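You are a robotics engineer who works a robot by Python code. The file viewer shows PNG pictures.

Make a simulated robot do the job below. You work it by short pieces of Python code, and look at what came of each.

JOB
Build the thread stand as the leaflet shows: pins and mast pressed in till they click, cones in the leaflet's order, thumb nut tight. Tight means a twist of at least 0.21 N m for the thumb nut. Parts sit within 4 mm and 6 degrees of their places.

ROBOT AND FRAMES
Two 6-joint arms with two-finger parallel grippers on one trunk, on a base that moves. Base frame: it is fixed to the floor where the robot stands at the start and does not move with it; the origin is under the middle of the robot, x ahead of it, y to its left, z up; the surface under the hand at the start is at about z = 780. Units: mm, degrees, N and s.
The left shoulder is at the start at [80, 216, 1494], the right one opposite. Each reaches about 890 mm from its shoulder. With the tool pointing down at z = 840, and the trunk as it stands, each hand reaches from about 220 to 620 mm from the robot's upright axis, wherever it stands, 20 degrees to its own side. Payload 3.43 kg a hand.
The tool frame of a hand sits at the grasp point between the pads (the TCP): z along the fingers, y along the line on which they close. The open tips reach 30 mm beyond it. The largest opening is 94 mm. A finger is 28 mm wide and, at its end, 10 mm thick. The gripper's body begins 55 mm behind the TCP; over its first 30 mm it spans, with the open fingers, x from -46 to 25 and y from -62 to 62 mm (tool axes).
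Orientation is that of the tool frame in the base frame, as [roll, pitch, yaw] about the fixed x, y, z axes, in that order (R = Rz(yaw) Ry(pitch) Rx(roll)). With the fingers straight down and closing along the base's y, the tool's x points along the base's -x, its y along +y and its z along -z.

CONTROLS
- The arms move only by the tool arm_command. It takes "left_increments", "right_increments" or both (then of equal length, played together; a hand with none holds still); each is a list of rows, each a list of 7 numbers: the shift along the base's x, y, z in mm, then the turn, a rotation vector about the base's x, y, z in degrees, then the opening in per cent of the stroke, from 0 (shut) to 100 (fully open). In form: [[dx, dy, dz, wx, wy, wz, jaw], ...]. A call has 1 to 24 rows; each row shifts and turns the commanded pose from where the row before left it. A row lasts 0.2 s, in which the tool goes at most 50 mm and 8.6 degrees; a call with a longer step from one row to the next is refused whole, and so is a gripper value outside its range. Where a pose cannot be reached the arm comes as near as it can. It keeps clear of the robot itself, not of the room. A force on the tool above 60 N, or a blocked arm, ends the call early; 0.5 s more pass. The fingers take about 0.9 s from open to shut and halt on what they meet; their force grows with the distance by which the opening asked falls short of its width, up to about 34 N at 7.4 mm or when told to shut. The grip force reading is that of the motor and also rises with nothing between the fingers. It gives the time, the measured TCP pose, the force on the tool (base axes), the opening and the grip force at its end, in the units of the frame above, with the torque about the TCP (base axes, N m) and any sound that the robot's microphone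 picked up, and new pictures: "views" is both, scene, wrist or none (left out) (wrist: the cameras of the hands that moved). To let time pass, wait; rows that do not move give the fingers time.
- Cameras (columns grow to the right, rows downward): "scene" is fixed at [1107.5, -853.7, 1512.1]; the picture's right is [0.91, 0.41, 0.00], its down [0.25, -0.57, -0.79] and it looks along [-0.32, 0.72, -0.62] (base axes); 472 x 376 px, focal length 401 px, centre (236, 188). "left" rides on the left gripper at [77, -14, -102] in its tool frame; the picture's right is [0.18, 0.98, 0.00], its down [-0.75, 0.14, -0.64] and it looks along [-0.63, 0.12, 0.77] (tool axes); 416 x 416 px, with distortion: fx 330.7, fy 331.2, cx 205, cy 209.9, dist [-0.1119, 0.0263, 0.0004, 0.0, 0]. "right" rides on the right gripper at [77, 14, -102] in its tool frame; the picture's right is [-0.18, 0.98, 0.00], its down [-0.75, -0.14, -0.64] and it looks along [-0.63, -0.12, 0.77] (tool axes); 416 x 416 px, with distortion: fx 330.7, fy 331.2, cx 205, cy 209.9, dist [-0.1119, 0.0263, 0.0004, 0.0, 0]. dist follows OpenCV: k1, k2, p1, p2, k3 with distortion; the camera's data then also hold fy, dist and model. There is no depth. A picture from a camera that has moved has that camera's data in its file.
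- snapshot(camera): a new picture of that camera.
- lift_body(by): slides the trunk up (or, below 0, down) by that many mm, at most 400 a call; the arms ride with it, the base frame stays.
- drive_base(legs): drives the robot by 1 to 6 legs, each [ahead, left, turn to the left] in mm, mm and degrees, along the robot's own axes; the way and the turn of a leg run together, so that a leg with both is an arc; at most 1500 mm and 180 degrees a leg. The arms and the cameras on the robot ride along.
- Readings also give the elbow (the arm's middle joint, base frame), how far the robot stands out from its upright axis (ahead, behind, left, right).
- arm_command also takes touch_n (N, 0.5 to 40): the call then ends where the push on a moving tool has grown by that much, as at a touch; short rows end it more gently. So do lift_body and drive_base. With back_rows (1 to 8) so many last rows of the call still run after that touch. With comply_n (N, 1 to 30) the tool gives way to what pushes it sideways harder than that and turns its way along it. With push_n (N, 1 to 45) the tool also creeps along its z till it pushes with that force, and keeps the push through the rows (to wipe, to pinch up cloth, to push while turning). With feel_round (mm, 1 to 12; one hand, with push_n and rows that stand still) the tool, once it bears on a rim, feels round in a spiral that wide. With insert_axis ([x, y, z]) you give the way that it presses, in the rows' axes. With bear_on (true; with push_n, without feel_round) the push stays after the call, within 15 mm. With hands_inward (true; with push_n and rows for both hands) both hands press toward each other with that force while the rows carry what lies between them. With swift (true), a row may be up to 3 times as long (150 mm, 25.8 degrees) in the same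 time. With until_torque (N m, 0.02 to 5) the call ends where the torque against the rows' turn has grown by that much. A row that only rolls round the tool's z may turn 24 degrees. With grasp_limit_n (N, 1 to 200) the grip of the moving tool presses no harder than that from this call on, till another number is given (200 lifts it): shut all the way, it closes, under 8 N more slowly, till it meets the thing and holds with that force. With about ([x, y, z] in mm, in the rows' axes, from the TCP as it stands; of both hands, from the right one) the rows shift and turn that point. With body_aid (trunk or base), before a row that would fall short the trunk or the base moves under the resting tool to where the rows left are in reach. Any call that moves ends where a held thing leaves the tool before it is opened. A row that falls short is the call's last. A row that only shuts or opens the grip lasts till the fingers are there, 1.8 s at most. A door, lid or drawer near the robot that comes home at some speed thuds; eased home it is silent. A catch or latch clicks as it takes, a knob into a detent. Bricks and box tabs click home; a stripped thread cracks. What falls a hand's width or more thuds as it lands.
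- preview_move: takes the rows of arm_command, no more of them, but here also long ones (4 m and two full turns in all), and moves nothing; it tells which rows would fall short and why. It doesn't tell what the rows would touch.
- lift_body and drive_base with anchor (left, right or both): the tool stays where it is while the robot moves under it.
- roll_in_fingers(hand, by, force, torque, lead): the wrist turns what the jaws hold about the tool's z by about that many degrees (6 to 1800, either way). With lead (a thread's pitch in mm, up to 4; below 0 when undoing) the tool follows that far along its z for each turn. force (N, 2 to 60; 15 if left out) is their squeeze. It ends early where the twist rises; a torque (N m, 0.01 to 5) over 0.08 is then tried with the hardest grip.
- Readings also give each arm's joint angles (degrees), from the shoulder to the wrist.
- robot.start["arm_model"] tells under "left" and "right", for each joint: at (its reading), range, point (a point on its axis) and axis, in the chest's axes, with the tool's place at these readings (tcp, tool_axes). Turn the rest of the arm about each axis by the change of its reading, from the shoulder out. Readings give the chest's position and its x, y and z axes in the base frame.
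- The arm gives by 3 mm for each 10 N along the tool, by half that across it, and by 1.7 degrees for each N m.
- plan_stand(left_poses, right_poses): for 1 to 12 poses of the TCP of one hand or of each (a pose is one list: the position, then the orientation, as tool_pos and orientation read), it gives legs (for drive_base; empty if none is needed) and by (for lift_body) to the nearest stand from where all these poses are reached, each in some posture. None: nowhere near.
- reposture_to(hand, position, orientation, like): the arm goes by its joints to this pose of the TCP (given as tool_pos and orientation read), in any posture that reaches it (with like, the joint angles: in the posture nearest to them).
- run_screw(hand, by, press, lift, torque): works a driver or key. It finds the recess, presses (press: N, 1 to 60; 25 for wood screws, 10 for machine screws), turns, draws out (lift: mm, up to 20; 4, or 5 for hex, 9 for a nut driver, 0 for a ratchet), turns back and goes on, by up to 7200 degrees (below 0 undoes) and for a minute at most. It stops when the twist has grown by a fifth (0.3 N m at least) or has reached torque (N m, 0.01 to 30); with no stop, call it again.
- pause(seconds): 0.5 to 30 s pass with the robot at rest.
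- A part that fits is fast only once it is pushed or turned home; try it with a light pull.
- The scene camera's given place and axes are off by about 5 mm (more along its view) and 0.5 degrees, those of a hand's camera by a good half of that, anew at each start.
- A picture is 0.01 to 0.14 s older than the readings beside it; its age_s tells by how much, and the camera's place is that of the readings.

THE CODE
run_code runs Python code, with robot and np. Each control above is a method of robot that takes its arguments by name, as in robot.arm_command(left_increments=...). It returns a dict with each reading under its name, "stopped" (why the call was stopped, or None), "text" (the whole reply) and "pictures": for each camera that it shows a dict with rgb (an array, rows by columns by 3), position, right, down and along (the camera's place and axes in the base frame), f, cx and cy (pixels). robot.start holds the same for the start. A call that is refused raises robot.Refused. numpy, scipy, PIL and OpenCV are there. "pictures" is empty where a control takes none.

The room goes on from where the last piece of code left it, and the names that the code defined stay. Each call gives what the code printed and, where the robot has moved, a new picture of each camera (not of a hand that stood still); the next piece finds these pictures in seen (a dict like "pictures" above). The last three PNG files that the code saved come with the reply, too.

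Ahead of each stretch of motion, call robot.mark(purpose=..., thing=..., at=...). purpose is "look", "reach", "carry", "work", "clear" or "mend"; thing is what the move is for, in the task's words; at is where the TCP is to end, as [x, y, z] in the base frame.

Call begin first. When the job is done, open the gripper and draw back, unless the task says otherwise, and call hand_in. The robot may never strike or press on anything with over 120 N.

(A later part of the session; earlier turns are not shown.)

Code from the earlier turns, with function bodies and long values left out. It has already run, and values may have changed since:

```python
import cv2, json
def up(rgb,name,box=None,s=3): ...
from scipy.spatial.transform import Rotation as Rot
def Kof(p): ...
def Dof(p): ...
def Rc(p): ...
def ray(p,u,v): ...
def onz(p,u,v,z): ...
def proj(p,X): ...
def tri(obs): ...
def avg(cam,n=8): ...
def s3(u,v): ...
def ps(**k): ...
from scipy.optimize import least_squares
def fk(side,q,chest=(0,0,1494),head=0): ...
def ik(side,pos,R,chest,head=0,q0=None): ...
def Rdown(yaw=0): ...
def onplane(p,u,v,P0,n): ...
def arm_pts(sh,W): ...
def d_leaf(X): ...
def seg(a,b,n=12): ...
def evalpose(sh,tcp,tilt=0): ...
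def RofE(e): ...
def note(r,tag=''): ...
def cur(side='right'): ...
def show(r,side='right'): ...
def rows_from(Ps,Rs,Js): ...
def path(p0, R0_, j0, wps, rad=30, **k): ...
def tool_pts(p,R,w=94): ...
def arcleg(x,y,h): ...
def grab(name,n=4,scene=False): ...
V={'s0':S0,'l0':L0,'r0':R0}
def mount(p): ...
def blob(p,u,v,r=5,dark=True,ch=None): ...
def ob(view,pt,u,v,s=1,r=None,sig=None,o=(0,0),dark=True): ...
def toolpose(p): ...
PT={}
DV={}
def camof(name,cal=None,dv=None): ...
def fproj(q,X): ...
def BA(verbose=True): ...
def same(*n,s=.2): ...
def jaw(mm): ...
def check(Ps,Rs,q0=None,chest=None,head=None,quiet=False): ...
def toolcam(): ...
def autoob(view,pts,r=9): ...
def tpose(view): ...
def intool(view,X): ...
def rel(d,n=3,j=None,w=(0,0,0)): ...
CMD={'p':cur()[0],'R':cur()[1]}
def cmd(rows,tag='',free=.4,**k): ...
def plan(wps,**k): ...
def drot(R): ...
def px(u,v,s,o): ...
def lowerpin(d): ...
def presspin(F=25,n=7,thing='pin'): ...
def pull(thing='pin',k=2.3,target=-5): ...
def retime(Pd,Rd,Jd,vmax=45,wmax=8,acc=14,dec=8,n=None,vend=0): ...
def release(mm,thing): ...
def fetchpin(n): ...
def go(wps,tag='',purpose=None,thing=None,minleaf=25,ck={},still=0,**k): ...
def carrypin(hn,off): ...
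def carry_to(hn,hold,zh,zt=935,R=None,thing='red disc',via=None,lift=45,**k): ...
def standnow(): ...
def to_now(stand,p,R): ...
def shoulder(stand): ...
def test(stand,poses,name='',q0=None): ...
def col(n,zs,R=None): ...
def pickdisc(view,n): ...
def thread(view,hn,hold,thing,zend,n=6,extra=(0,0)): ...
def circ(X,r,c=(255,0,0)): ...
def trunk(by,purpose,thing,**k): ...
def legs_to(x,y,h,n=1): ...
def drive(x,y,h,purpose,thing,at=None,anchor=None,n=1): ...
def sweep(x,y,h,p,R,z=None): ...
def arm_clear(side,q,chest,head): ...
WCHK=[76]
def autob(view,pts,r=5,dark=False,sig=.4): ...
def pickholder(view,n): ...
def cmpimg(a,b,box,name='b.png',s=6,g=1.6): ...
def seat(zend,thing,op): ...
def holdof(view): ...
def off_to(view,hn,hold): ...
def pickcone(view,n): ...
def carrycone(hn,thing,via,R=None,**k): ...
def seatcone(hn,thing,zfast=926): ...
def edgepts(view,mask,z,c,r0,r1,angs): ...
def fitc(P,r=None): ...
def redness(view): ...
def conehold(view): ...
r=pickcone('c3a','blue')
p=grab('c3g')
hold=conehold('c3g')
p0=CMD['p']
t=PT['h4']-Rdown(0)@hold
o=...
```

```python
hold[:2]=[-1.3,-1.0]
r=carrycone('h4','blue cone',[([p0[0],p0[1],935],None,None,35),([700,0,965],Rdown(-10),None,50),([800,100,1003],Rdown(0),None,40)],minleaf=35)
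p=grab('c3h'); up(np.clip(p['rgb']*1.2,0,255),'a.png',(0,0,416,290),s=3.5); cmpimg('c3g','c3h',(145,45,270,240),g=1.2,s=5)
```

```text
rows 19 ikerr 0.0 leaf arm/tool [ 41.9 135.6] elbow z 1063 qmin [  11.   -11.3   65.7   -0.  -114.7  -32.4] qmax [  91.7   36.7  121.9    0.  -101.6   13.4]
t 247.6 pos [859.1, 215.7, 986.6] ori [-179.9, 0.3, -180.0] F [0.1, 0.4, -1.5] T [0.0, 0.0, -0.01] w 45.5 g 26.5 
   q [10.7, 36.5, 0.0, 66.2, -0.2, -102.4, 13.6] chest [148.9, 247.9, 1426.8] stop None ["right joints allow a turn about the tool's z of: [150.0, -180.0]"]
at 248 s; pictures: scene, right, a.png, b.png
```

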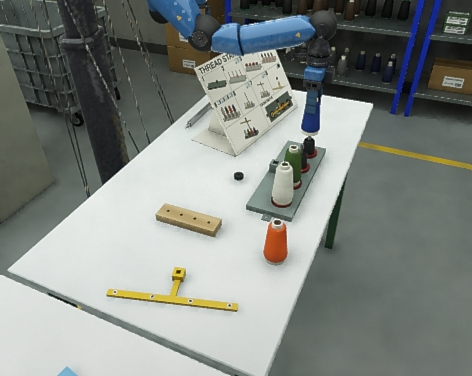

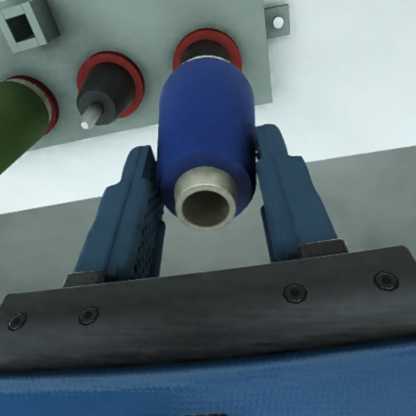

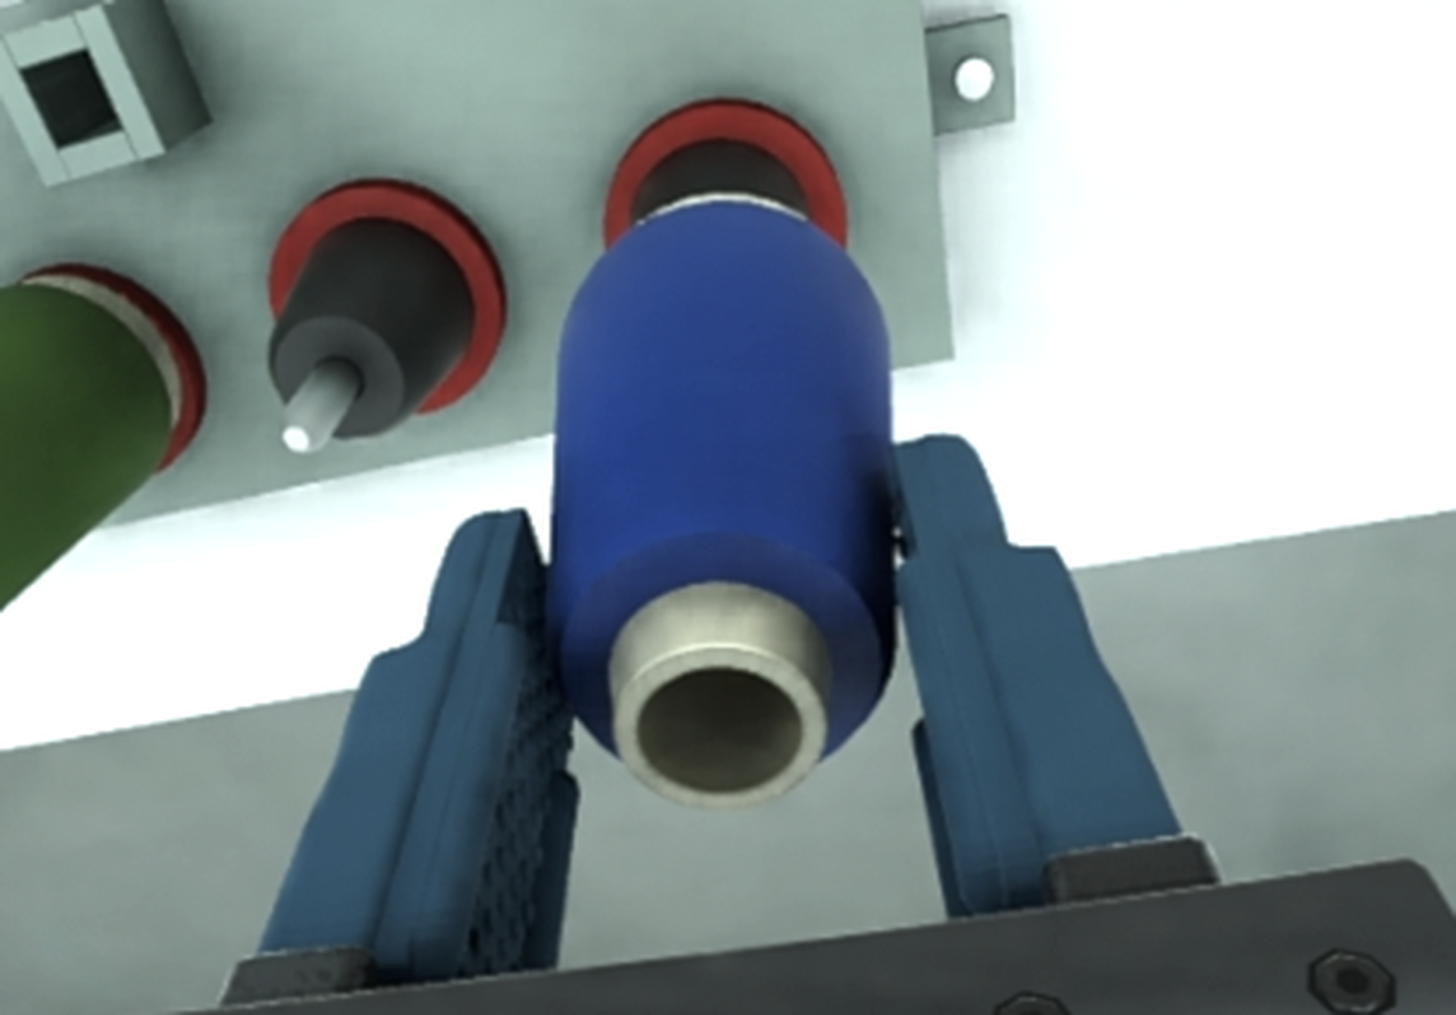

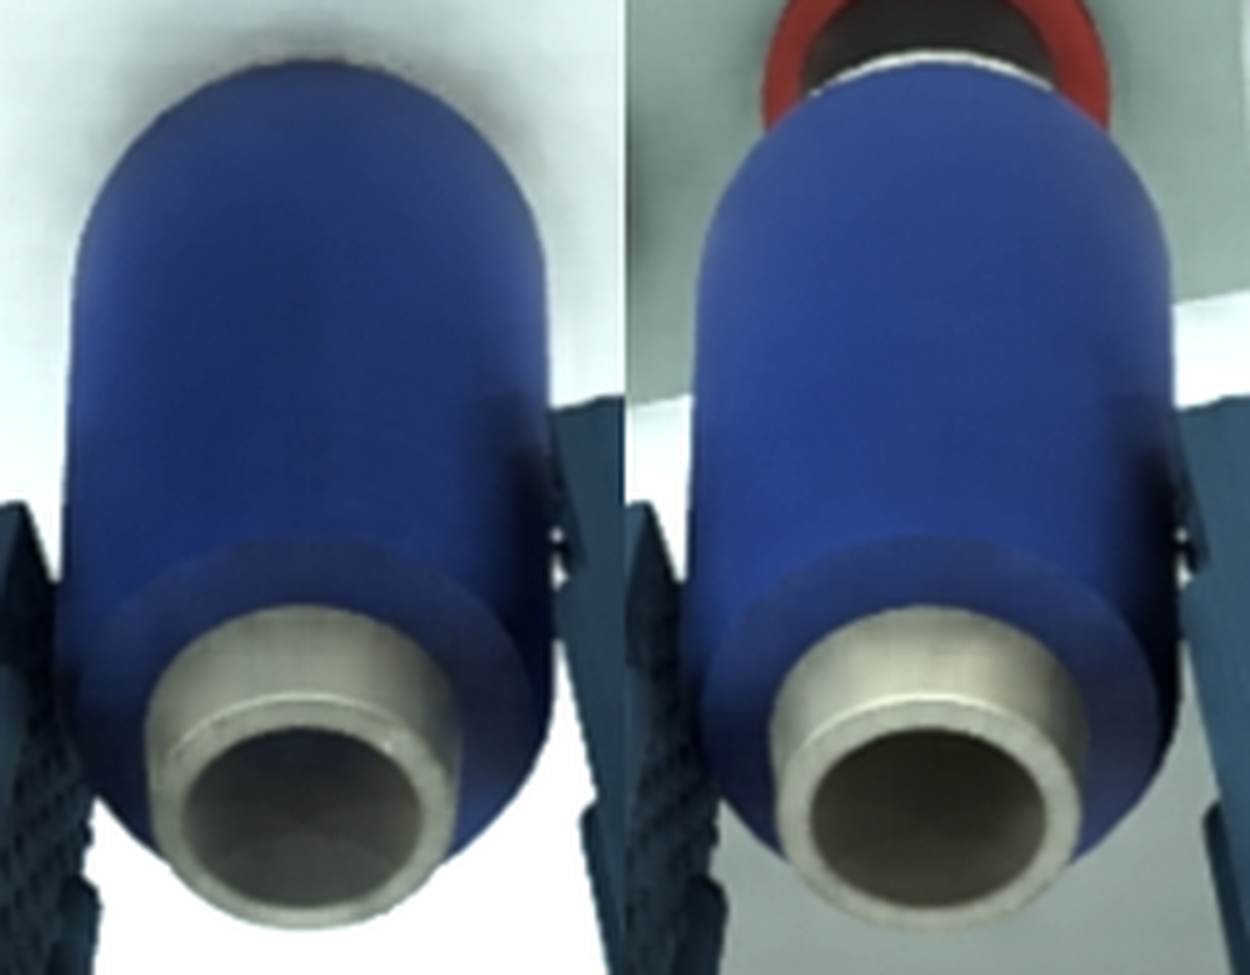

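```python
for n,u,v in [('so1',49,186),('so2',164,153),('si1',56,149),('si2',122,129),('si3',88,47),('si4',20,69),('lug2',974,78),('bc1',954,358)]: ob('c3h',n,u,v,3.5,sig=.5)
BA(False);print(np.round(DV['c3h'],2),[PT[n] for n in ('sock','si1','si2','si3','si4','h4')])
hold[:2]=[-.5,-.8]
r=seatcone('h4','blue cone',zfast=924)
print('axis',cur()[0]+cur()[1]@hold)
if r['stopped'] and cur()[0][2]<918:
    p=grab('c3s'); release(62,'blue cone')
V['s2']=avg('scene',10); up(V['s2']['rgb'],'a.png',(175,90,235,160),s=16)
```

```text
[-0.4 -0.2 -0.5 -0.   0.  -0. ] [array([796.8,  87.5, 824.8]), array([805.5,  78.9, 824.9]), array([805.3,  95.1, 824.8]), array([788.8,  94.8, 824.8]), array([788.9,  79.3, 824.9]), array([860.5, 214.8, 794.6])]
off [  0.3   0.  -79.7] [ 0.  0. -1.]
t 249.1 pos [859.6, 215.1, 923.1] ori [-179.8, 0.3, -180.0] F [0.7, 0.5, 0.5] T [-0.02, -0.01, 0.02] w 45.5 g 27.0 
   q [10.8, 36.4, 0.0, 55.1, -0.2, -91.2, 13.5] chest [149.0, 248.2, 1426.8] stop None ["right joints allow a turn about the tool's z of: [150.0, -180.0]"]
t 250.6 pos [860.3, 215.0, 915.1] ori [-179.8, 0.2, 179.9] F [-0.1, -0.3, 0.6] T [-0.04, 0.0, -0.01] w 45.4 g 27.2 
   q [10.7, 37.0, 0.0, 52.6, -0.2, -89.5, 13.6] chest [148.7, 248.1, 1426.8] stop stopped in row 5 (right hand): the force on the tool changed by as much as was asked; the commanded pose now lies on the row's line, as far along as the tool got ["right joints allow a turn about the tool's z of: [150.0, -180.0]", "stopped in row 5 (right hand): the force on the tool changed by as much as was asked; the commanded pose now lies on the row's line, as far along as the tool got"]
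axis [861.2 213.8 803.4]
t 251.1 pos [860.6, 215.1, 914.7] ori [-179.8, 0.2, 179.9] F [-0.7, -0.4, 0.2] T [-0.03, 0.01, -0.01] w 62.0 g 0.1 
   q [10.7, 37.0, 0.0, 52.5, -0.3, -89.4, 13.6] chest [149.1, 248.1, 1426.8] stop None ["right joints allow a turn about the tool's z of: [150.0, -180.0]"]
at 251 s; pictures: scene, right, a.png
```

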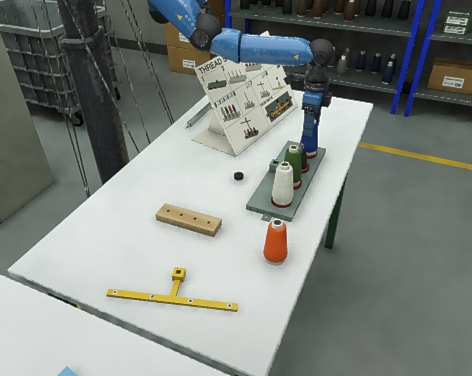

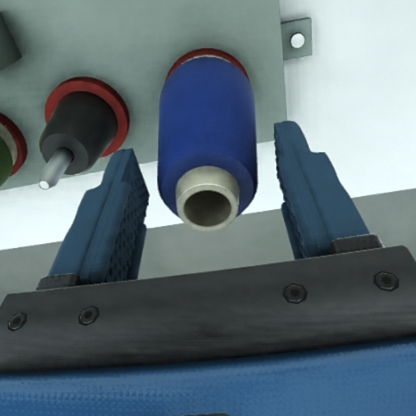

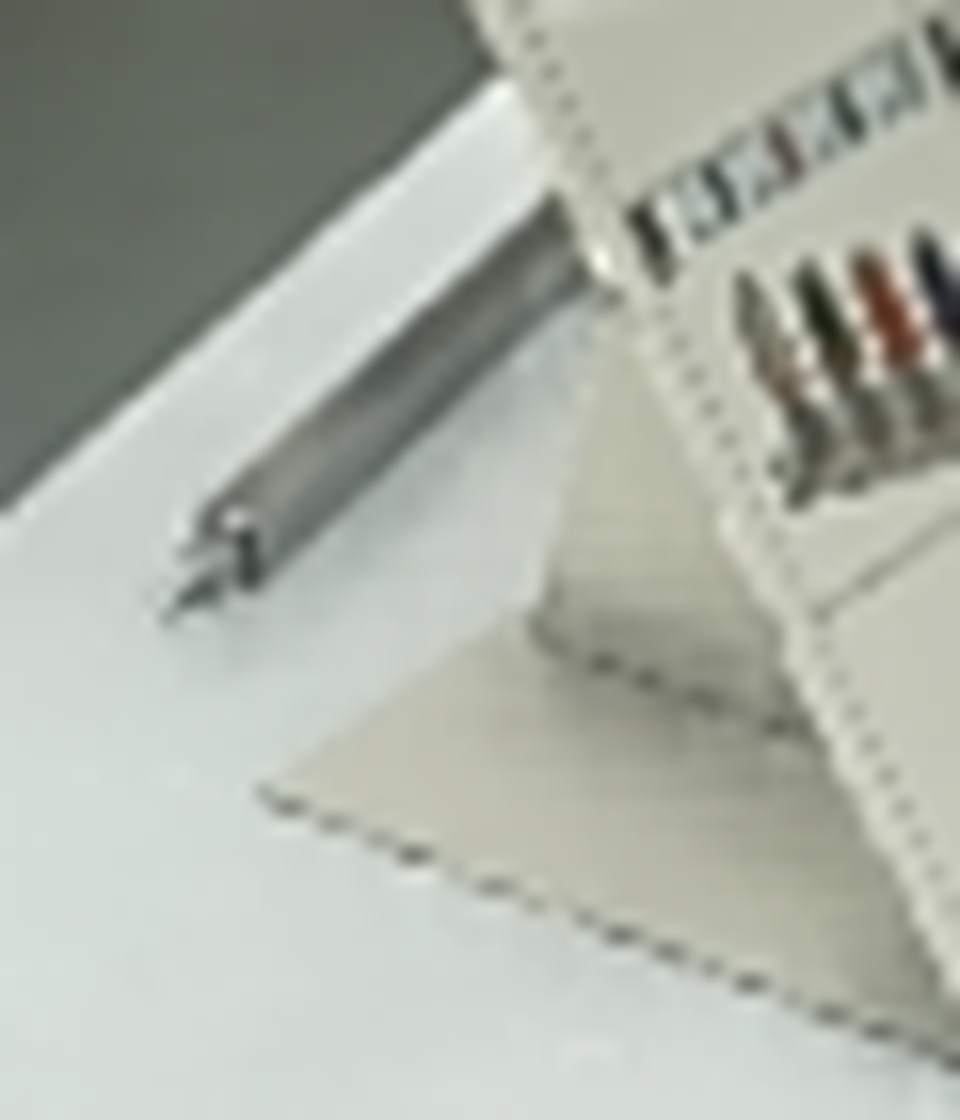

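```python
Sc=camof('s2')
M0=onz(Sc,*px(165,612,16,(175,90)),785.5);M1=onz(Sc,*px(230,548,16,(175,90)),785.5);M2=onz(Sc,*px(575,240,16,(175,90)),785.5)
print(M0,M1,M2,'dir',np.degrees(np.arctan2(*(M2-M1)[1::-1])),'gusset',onz(Sc,*px(532,630,16,(175,90)),780),'foot',onz(Sc,*px(255,795,16,(175,90)),780),PT['orange'],PT['hub'])
def Rax(z,x): z=np.array(z,float);x=np.array(x,float);z/=np.linalg.norm(z);x-=z*(x@z);x/=np.linalg.norm(x);return np.c_[x,np.cross(z,x),z]
WCHK[0]=40
for st in ((150,-40,40),(150,-60,45),(150,-20,35),(150,-40,50)):
    print('--- shoulder',shoulder(st+(0,)))
    test(st+(1427,),col('orange',[945,887]),'orange');test(st+(1427,),col('h3',[1003,913]),'h3')
    for z in (1427,1500): test(st+(z,),[([420,330,960],Rdown(88)),([420,330,809],Rdown(88))],'mast')
    test(st+(1500,),[([775,87,1060],Rax([1,0,0],[0,0,1])),([775,87,1000],Rax([1,0,0],[0,0,1]))],'socket',q0=[-10,0,0,90,-90,-50,-90])
```

```text
[408.4 211.2 785.5] [407.3 242.1 785.5] [408.9 408.5 785.5] dir 89.439438511096 gusset [482.9 245.4 780. ] foot [460.8 159.2 780. ] [ 912.3 -222.6  891.3] [ 733.3 -370.   795.7]
--- shoulder [ 349.6 -154.     0. ]
orange (150, -40, 40, 1427) | ik 0 leaf [319.9 399.3] q1 47 q2 39 q4 44 q7 -7| every row is in reach
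h3 (150, -40, 40, 1427) | ik 0 leaf [188.4 196.5] q1 11 q2 43 q4 42 q7 29| every row is in reach
mast (150, -40, 40, 1427) | ik 0 leaf [61.  44.5] q1 -42 q2 25 q4 54 q7 -6| every row is in reach
mast (150, -40, 40, 1500) | ik 5 leaf [65.8 44.5] q1 -42 q2 39 q4 12 q7 -6| right hand would fall short: row 2 (row 2: the arm is stretched; short by 4.0 mm and 0.0 degrees; the last pose is in reach with the trunk moved by -100.0 mm; with body_aid the robot looks for a place from which the rows are in re
socket (150, -40, 40, 1500) | ik 0 leaf [ 33.6 118.9] q1 -8 q2 0 q4 71 q7 -65| every row is in reach
--- shoulder [ 358.7 -156.2    0. ]
orange (150, -60, 45, 1427) | ik 0 leaf [317.8 399.3] q1 52 q2 36 q4 49 q7 -7| every row is in reach
h3 (150, -60, 45, 1427) | ik 0 leaf [186.9 196.5] q1 15 q2 41 q4 46 q7 30| every row is in reach
mast (150, -60, 45, 1427) | ik 0 leaf [58.  44.5] q1 -38 q2 25 q4 53 q7 -5| every row is in reach
mast (150, -60, 45, 1500) | ik 5 leaf [64.8 44.5] q1 -38 q2 39 q4 12 q7 -5| right hand would fall short: row 2 (row 2: the arm is stretched; short by 9.0 mm and 0.0 degrees; the last pose is in reach with the trunk moved by -100.0 mm; with body_aid the robot looks for a place from which the rows are in re
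socket (150, -60, 45, 1500) | ik 0 leaf [ 33.6 118.9] q1 -4 q2 -1 q4 72 q7 -66| every row is in reach
--- shoulder [ 338.9 -151.     0. ]
orange (150, -20, 35, 1427) | ik 0 leaf [322.9 399.3] q1 42 q2 42 q4 37 q7 -7| every row is in reach
h3 (150, -20, 35, 1427) | ik 0 leaf [190.1 196.5] q1 7 q2 45 q4 37 q7 28| every row is in reach
mast (150, -20, 35, 1427) | ik 0 leaf [64.4 44.5] q1 -45 q2 24 q4 54 q7 -8| every row is in reach
mast (150, -20, 35, 1500) | ik 4 leaf [66.9 44.5] q1 -45 q2 39 q4 12 q7 -8| right hand would fall short: row 2 (row 2: the arm is stretched; short by 3.0 mm and 0.0 degrees; the last pose is in reach with the trunk moved by -100.0 mm; with body_aid the robot looks for a place from which the rows are in re
socket (150, -20, 35, 1500) | ik 0 leaf [ 33.6 118.9] q1 -11 q2 1 q4 70 q7 -64| every row is in reach
--- shoulder [ 366.3 -117.6    0. ]
orange (150, -40, 50, 1427) | ik 0 leaf [297.5 399.3] q1 61 q2 36 q4 49 q7 -11| every row is in reach
h3 (150, -40, 50, 1427) | ik 0 leaf [161.3 196.5] q1 23 q2 34 q4 57 q7 27| every row is in reach
mast (150, -40, 50, 1427) | ik 0 leaf [57.3 44.5] q1 -33 q2 17 q4 66 q7 -5| every row is in reach
mast (150, -40, 50, 1500) | ik 0 leaf [62.3 44.5] q1 -33 q2 24 q4 41 q7 -5| every row is in reach
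socket (150, -40, 50, 1500) | ik 0 leaf [ 33.6 118.9] q1 5 q2 -6 q4 77 q7 -65| every row is in reach
at 251 s; pictures: scene
```

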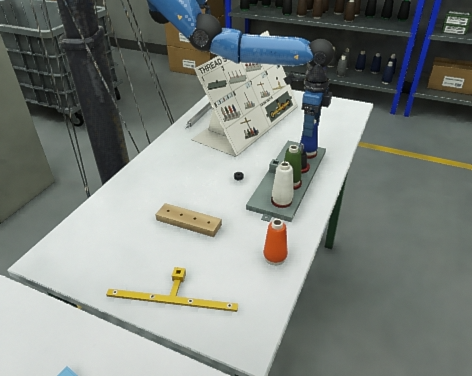

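```python
WCHK[0]=62
p0=CMD['p']
r=go([([p0[0],p0[1],968],None,None)],'up','clear','blue cone',dec=14)
r=drive(150,-35,44,'reach','orange cone')
g=PT['orange']
r=go([([g[0],g[1],965],Rdown(0),None,20),([g[0],g[1],943],None,None)],'over orange','reach','orange cone',still=1)
p=grab('c4a',scene=True); up(p['rgb'],'a.png',(0,0,416,290),s=3.5)
```

```text
rows 4 ikerr 0.0 leaf arm/tool [ 72.3 182.7] elbow z 1158 qmin [ 11.   36.5  52.4  -0.1 -99.3  13.4] qmax [ 11.   37.   62.8  -0.1 -89.3  13.4]
t 252.3 pos [859.8, 218.0, 968.3] ori [-179.8, 0.2, 179.9] F [0.3, 1.0, 0.4] T [0.0, 0.0, 0.04] w 62.0 g 0.1 
   q [10.5, 36.5, 0.0, 62.9, -0.2, -99.3, 13.8] chest [149.0, 248.1, 1426.8] stop None ["right joints allow a turn about the tool's z of: [150.0, -180.0]"]
t 254.8 pos [825.4, 185.4, 967.7] ori [-179.7, 0.2, -159.7] F [0.1, 0.1, -0.3] T [-0.01, 0.0, 0.01] w 62.0 g 0.1 
   q [10.6, 36.4, 0.0, 63.0, -0.2, -99.2, 13.7] chest [149.1, -32.5, 1426.6] stop None []
   stand [147.9, -32.1, 44.6]
rows 14 ikerr 0.0 leaf arm/tool [143.2 184.9] elbow z 1127 qmin [  10.5   28.7   59.2   -0.3 -104.5   -9.5] qmax [ 54.1  36.4  75.9  -0.  -95.3  13.7]
t 257.9 pos [914.1, -223.1, 940.4] ori [179.8, 0.0, -179.8] F [-0.6, -0.1, 0.4] T [-0.01, -0.02, -0.02] w 62.0 g 0.0 
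   q [54.1, 36.2, 0.0, 58.7, 0.2, -94.9, -9.6] chest [149.7, -35.7, 1426.7] stop None ["right joints allow a turn about the tool's z of: [180.0, -160.0]"]
at 258 s; pictures: scene, right, left, a.png
```

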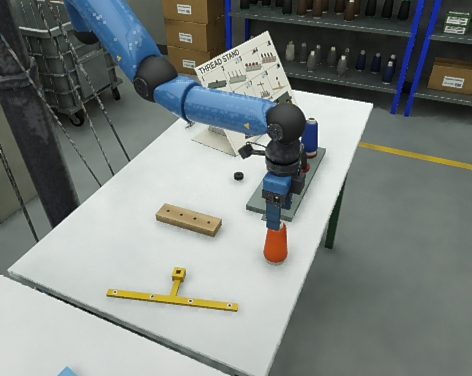

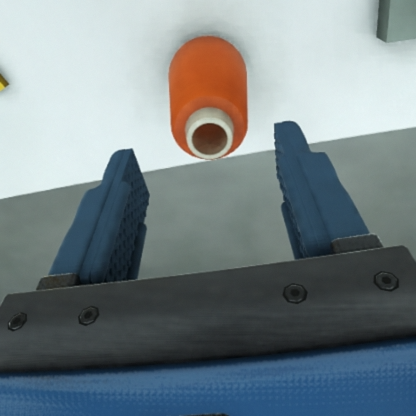

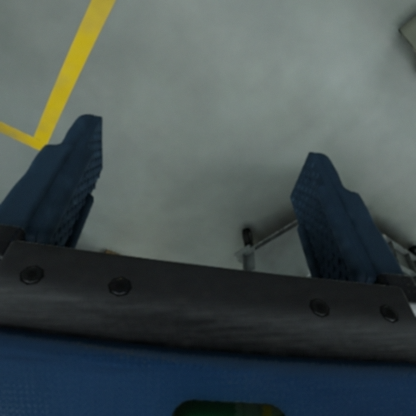

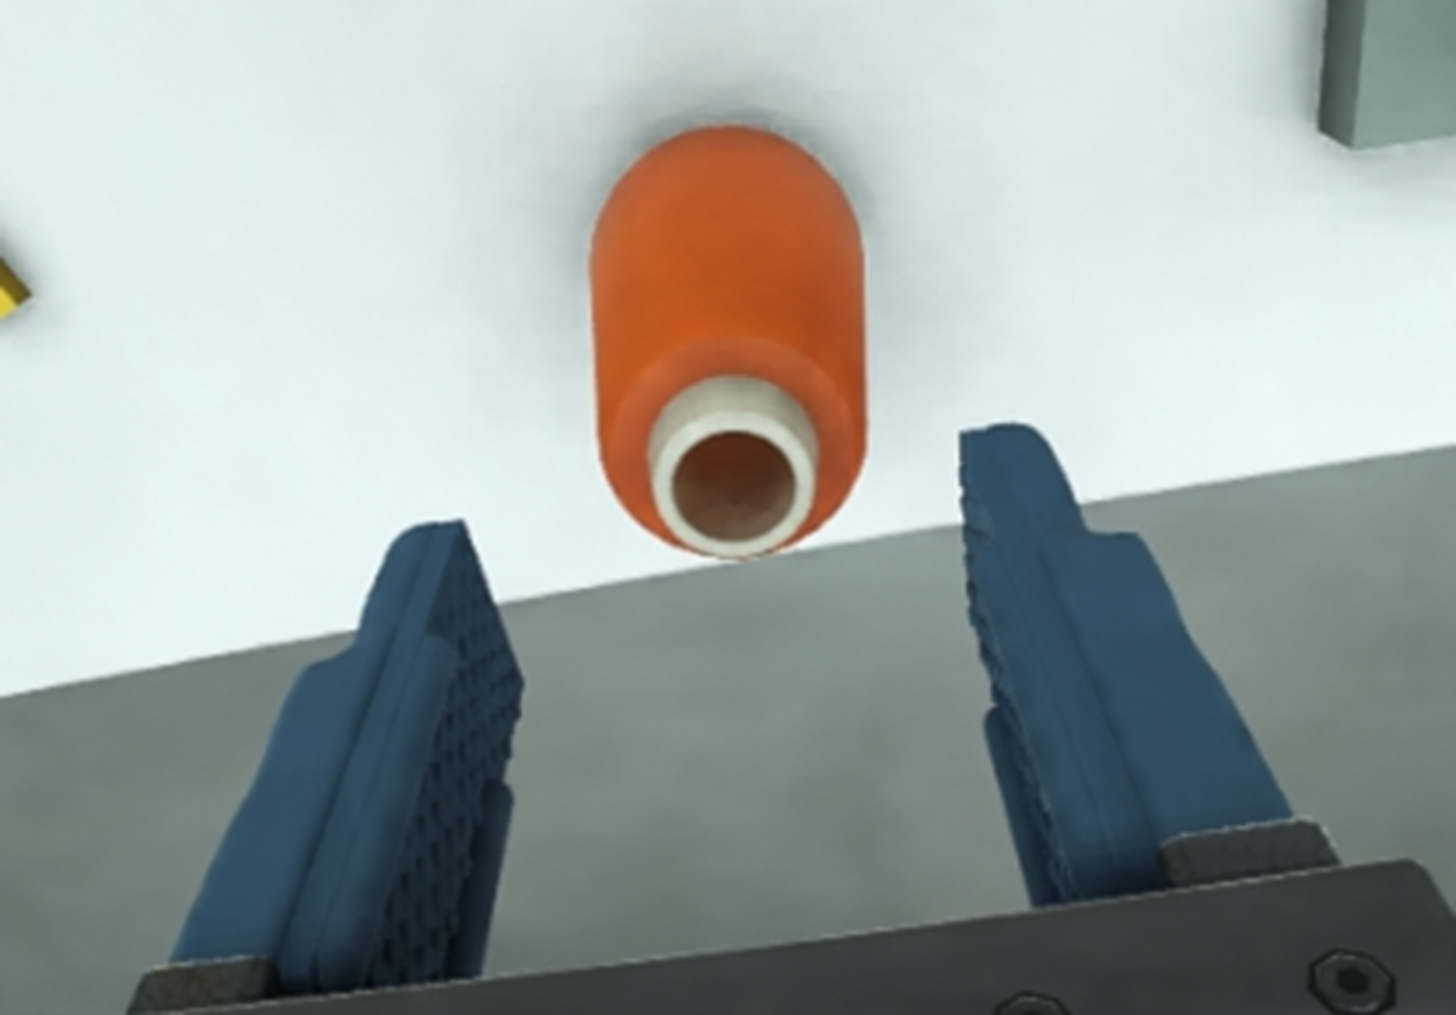

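```python
ob('c4a','orange',734,486,3.5,sig=.3);ob('c4a','bc4',1354,149,3.5)
r=pickcone('c4a','orange');p=grab('c4g');hold=conehold('c4g')
assert 43<r['right_gripper_width']<48
p0=CMD['p'];t=PT['h3']-Rdown(0)@hold
r=go([([p0[0],p0[1],950],None,None,40),([925,-95,1036],None,None,40),([918,85,1036],None,None,35),([t[0],t[1],1030],Rdown(0),None,14),([t[0],t[1],985],None,None)],'hover h3','carry','orange cone',still=1)
p=grab('c4h'); up(np.clip(p['rgb']*1.2,0,255),'a.png',(0,0,416,290),s=3.5); cmpimg('c4g','c4h',(145,45,270,240),g=1.2,s=5)
```

```text
[ 911.7 -221.5  891. ] [-0.1  0.1  0.   0.   0.   0. ] [ -2.3   1.5 -49.4] cmd-meas [-1.1  0.3  1.6]
t 259.3 pos [911.9, -223.2, 887.8] ori [179.8, 0.0, -179.8] F [-0.5, 0.2, 0.7] T [-0.01, -0.01, 0.04] w 60.2 g 0.0 
   q [54.1, 37.3, 0.0, 47.1, 0.2, -84.4, -9.6] chest [149.7, -35.8, 1426.7] stop None ["right joints allow a turn about the tool's z of: [180.0, -160.0]"]
t 260.1 pos [912.0, -223.2, 887.5] ori [179.8, 0.0, -179.8] F [0.6, -0.3, 0.3] T [-0.01, -0.04, -0.03] w 45.6 g 22.8 
   q [54.0, 37.3, 0.0, 47.0, 0.2, -84.3, -9.6] chest [149.7, -35.8, 1426.7] stop None ["right joints allow a turn about the tool's z of: [180.0, -160.0]"]
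top ring [ 0.1 -0.8  8.9] -3.5
rows 16 ikerr 0.0 leaf arm/tool [172.9 232.7] elbow z 1153 qmin [  16.8   35.5   47.3   -0.  -109.4   -9.1] qmax [ 53.5  43.8  70.2   0.1 -84.4  27.7]
t 263.6 pos [861.2, 130.8, 986.9] ori [179.9, 0.0, -179.8] F [0.3, 0.4, -1.1] T [0.04, -0.03, 0.0] w 45.6 g 33.4 
   q [17.1, 37.2, 0.0, 64.9, 0.2, -102.1, 27.4] chest [149.5, -35.7, 1426.7] stop None ["right joints allow a turn about the tool's z of: [140.0, -200.0]"]
at 264 s; pictures: scene, right, a.png, b.png
```

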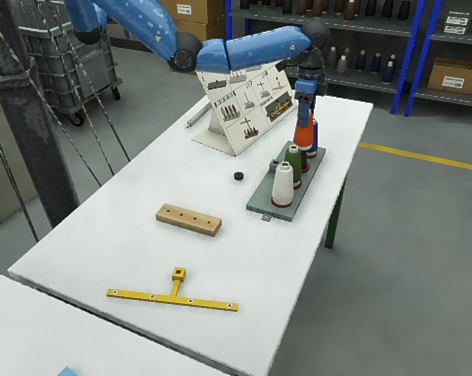

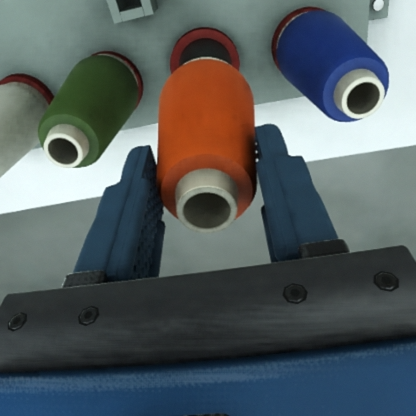

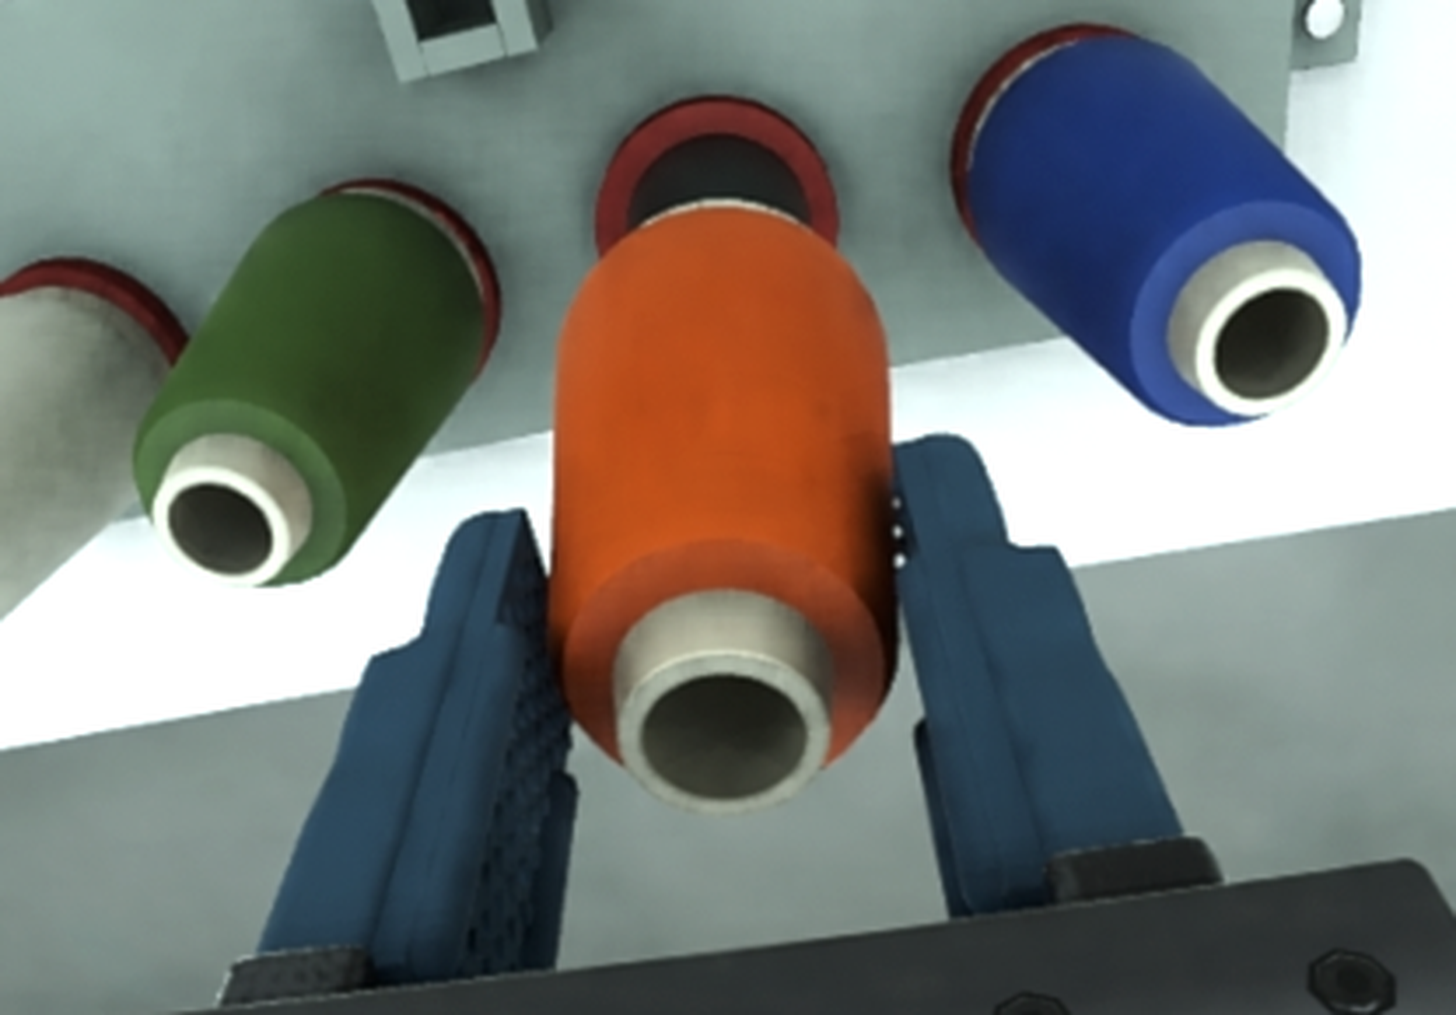

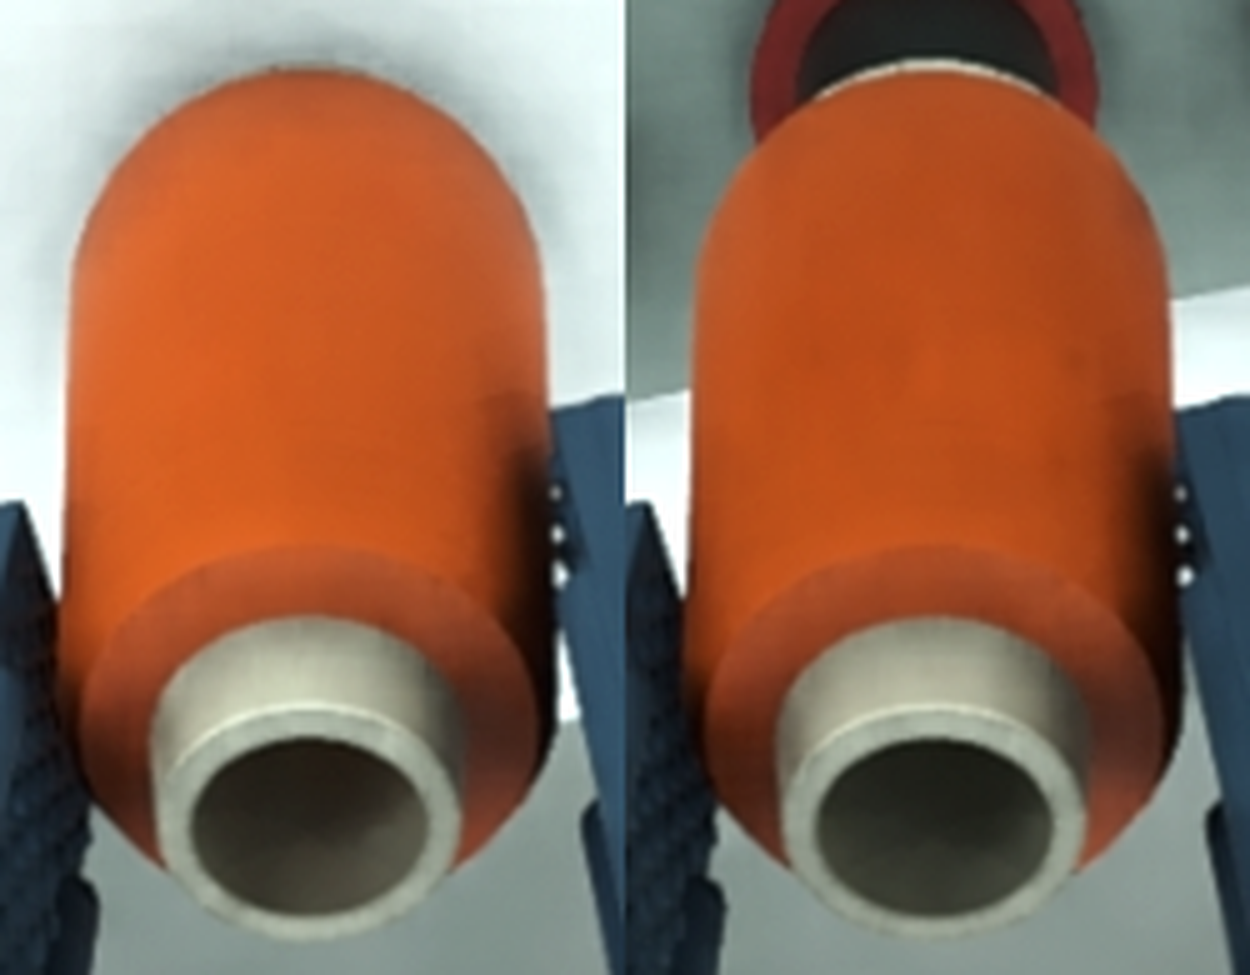

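```python
for n,u,v in [('so1',400,82),('so2',538,51),('si1',417,42),('si2',497,23),('lug2',1325,17)]: ob('c4h',n,u,v,3.5,sig=.6)
hold[:2]=[-.3,-.5]
r=seatcone('h3','orange cone',zfast=923)
print('axis',cur()[0]+cur()[1]@hold)
if r['stopped'] and cur()[0][2]<918:
    release(56,'orange cone'); p=grab('c4s',scene=True); up(V['s_c4s']['rgb'],'a.png',(240,100,340,230),s=8)
```

```text
off [ -0.2  -0.6 -81.7] [ 0.1 -0.1 -1.1]
t 265.1 pos [861.4, 128.1, 921.0] ori [179.8, 0.0, -179.8] F [-0.2, -0.9, -1.5] T [-0.04, 0.0, -0.01] w 45.6 g 33.7 
   q [17.4, 37.0, 0.0, 53.7, 0.2, -90.7, 27.1] chest [149.7, -35.7, 1426.7] stop None ["right joints allow a turn about the tool's z of: [140.0, -200.0]"]
t 266.6 pos [861.8, 130.2, 914.5] ori [179.9, -0.1, -179.8] F [0.0, -0.4, 0.0] T [-0.02, 0.02, 0.02] w 45.6 g 33.4 
   q [17.3, 37.6, 0.0, 51.4, 0.1, -89.0, 27.3] chest [149.5, -35.7, 1426.7] stop stopped in row 5 (right hand): the force on the tool changed by as much as was asked; the commanded pose now lies on the row's line, as far along as the tool got ["right joints allow a turn about the tool's z of: [140.0, -200.0]", "stopped in row 5 (right hand): the force on the tool changed by as much as was asked; the commanded pose now lies on the row's line, as far along as the tool got"]
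axis [861.9 129.9 804.5]
t 267.3 pos [861.8, 130.3, 914.2] ori [179.9, 0.0, -179.8] F [-0.4, 0.1, 1.1] T [0.02, -0.04, 0.02] w 55.3 g 0.1 
   q [17.2, 37.5, 0.0, 51.5, 0.1, -88.9, 27.3] chest [149.7, -35.8, 1426.7] stop None ["right joints allow a turn about the tool's z of: [140.0, -200.0]"]
at 267 s; pictures: scene, right, a.png
```

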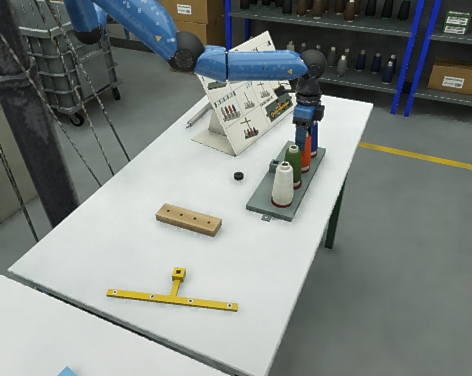

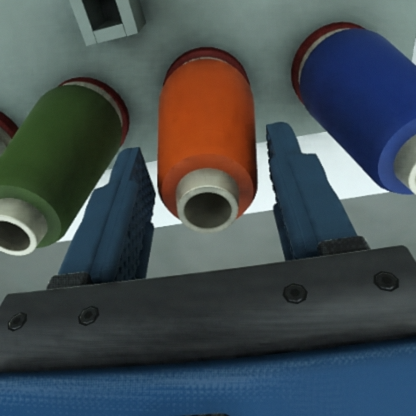

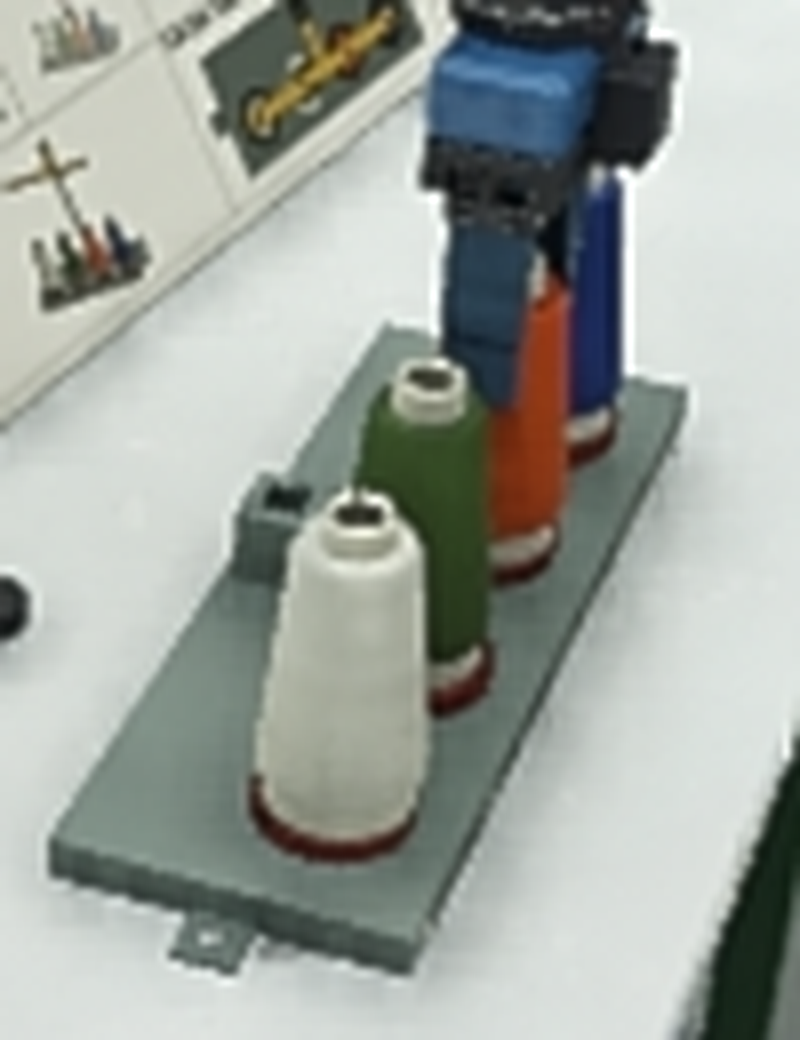

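```python
def Rtilt(yaw,t): return Rot.from_euler('z',yaw,degrees=True).as_matrix()@Rot.from_euler('y',-t,degrees=True).as_matrix()@Rdown(0)
print(Rtilt(90,10)[:,2].round(2).tolist())
WCHK[0]=56
p0=CMD['p']
wm=[([p0[0],p0[1],966],None,None,15),([760,80,962],Rdown(12),None,40),([600,10,945],Rtilt(35,5),jaw(48),60),([415,40,945],Rtilt(75,8),jaw(44),80),([400,170,945],Rtilt(88,10),None,40),([405,262,945],Rtilt(89,10),None)]
rows,o=plan(wm,vmax=48,dec=10);print(o[:,1].round(),o[:,2].round());print(robot.preview_move(right_increments=rows)['text'])
```

```text
[-0.0, 0.17, -0.98]
rows 21 ikerr 0.0 leaf arm/tool [56.6 33.2] elbow z 1063 qmin [ -38.1  -29.4   50.4   -0.1 -111.1   -9.1] qmax [ 16.9  38.1 136.    1.4 -88.5  27.6]
[174. 173. 173. 165. 154. 149. 154. 140. 124. 113. 105.  98.  98.  99.
  95.  77.  60.  57.  61.  64.  66.  67.] [197. 203. 215. 204. 171. 143. 119.  97.  90.  80.  65.  67.  85.  95.
  81.  46.  33.  40.  43.  45.  47.  48.]
every row is in reach
at 267 s; pictures: scene
```

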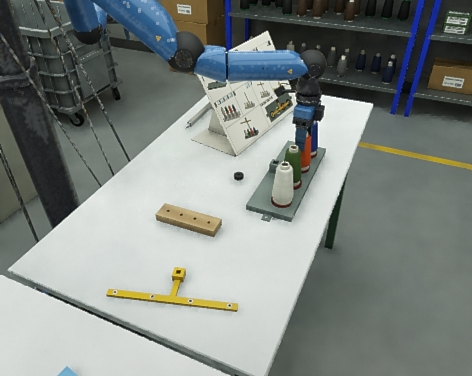

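```python
def tool_pts(p,R,w=94):
    pts=[[x,s*(w/2+t),30] for x in(-14,14) for s in(-1,1) for t in(0,10)]+[[x,s*(w/2+24),z] for x in(-14,14) for s in(-1,1) for z in (10,-20,-50)]
    pts+=[[x,y,z] for x in(-46,-22,0,25) for y in(-64,-32,0,32,64) for z in(-55,-75,-95,-115,-135)]+[[x,y,z] for x in(60,80,100) for y in(-10,14,38) for z in(-82,-104,-125)]
    return p+np.array(pts,float)@R.T
wm=[([p0[0],p0[1],966],None,None,15),([760,80,962],Rdown(12),None,40),([600,5,945],Rtilt(35,5),jaw(48),60),([400,30,945],Rtilt(75,8),jaw(44),80),([388,180,940],Rtilt(88,10),None,40),([402,262,940],Rtilt(89,10),None)]
rows,o=plan(wm,vmax=48,dec=10);print(o[:,1].round(),o[:,2].round())
r=go(wm,'over mast','reach','mast',vmax=48,dec=10,minleaf=35,still=1)
p=grab('m1',scene=True); up(p['rgb'],'a.png',(0,0,416,290),s=3.5)
```

```text
rows 21 ikerr 0.0 leaf arm/tool [67.1 41.9] elbow z 1063 qmin [ -39.1  -31.8   50.4   -0.  -111.1   -9.3] qmax [ 16.9  38.1 137.2   1.4 -88.5  27.6]
[174. 173. 173. 165. 154. 149. 156. 140. 127. 117. 110. 106. 108. 110.
 106.  89.  72.  67.  69.  69.  69.  69.] [198. 203. 216. 204. 171. 142. 117.  94.  86.  81.  69.  77.  99. 105.
  88.  55.  42.  46.  44.  44.  44.  44.]
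rows 21 ikerr 0.0 leaf arm/tool [67.1 41.9] elbow z 1063 qmin [ -39.1  -31.8   50.4   -0.  -111.1   -9.3] qmax [ 16.9  38.1 137.2   1.4 -88.5  27.6]
t 272.1 pos [399.3, 262.8, 939.7] ori [-180.0, 9.9, -91.1] F [-0.8, -0.4, 0.4] T [-0.04, 0.0, 0.02] w 43.6 g 0.1 
   q [-38.9, 2.2, 0.0, 108.2, 1.0, -100.6, -5.2] chest [149.5, -36.1, 1426.7] stop None ["right joints allow a turn about the tool's z of: [170.0, -160.0]"]
at 272 s; pictures: scene, right, a.png
```

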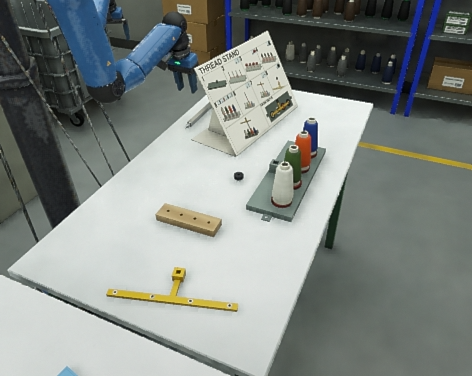

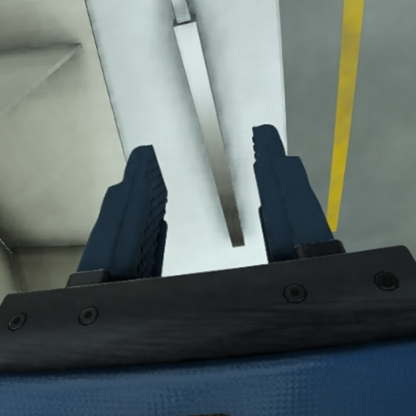

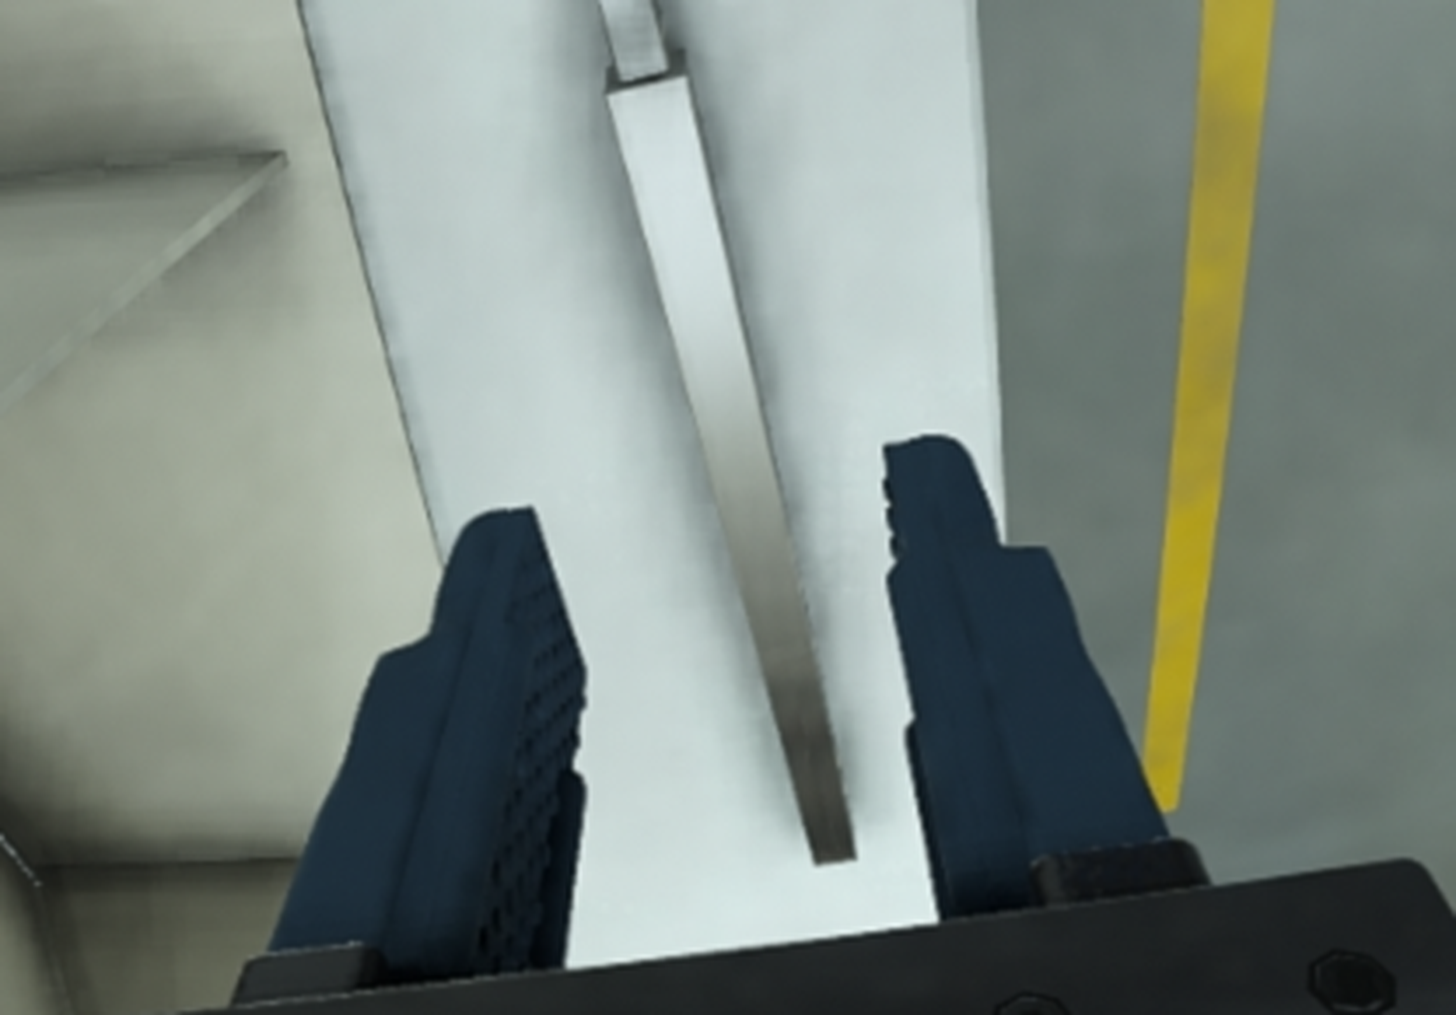

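```python
q=camof('m1');f=lambda u,v,z:onz(q,*px(u,v,3.5,(0,0)),z)
for zt in (793.3,):
    a,b,c,d_=f(607,94,zt),f(688,76,zt),f(815,865,zt),f(856,859,zt);print(a,b,c,d_,'w',np.linalg.norm(a-b),np.linalg.norm(c-d_))
    A=(a+b)/2;Bm=(c+d_)/2;print('shoulder',A,'foot',Bm,'len',np.linalg.norm(A-Bm),'dir',np.degrees(np.arctan2(*(Bm-A)[1::-1])))
    print('tenon',f(621,81,zt-2.7),f(667,70,zt-2.7),f(601,0,zt-2.7),f(652,0,zt-2.7))
print('foot edge',f(300,0,779),f(440,560,779),'gusset',f(285,155,779),'table edge',f(975,0,778),f(1005,540,778))
up(V['s_m1']['rgb'],'a.png',(130,0,250,160),s=7)
```

```text
[414.  245.9 793.3] [398.3 246.1 793.3] [412.7 512.6 793.3] [397.9 512.6 793.3] w 15.740064854994673 14.735360197679515
shoulder [406.1 246.  793.3] foot [405.3 512.6 793.3] len 266.58703615307223 dir 90.1806694043651
tenon [411.1 245.1 790.6] [402.1 245.  790.6] [410.9 230.2 790.6] [401.9 232.3 790.6]
foot edge [468.3 219.5 779. ] [494.3 359.5 779. ] gusset [484.6 246.6 779. ] table edge [341.4 248.5 778. ] [340.  389.4 778. ]
at 272 s; pictures: a.png
```

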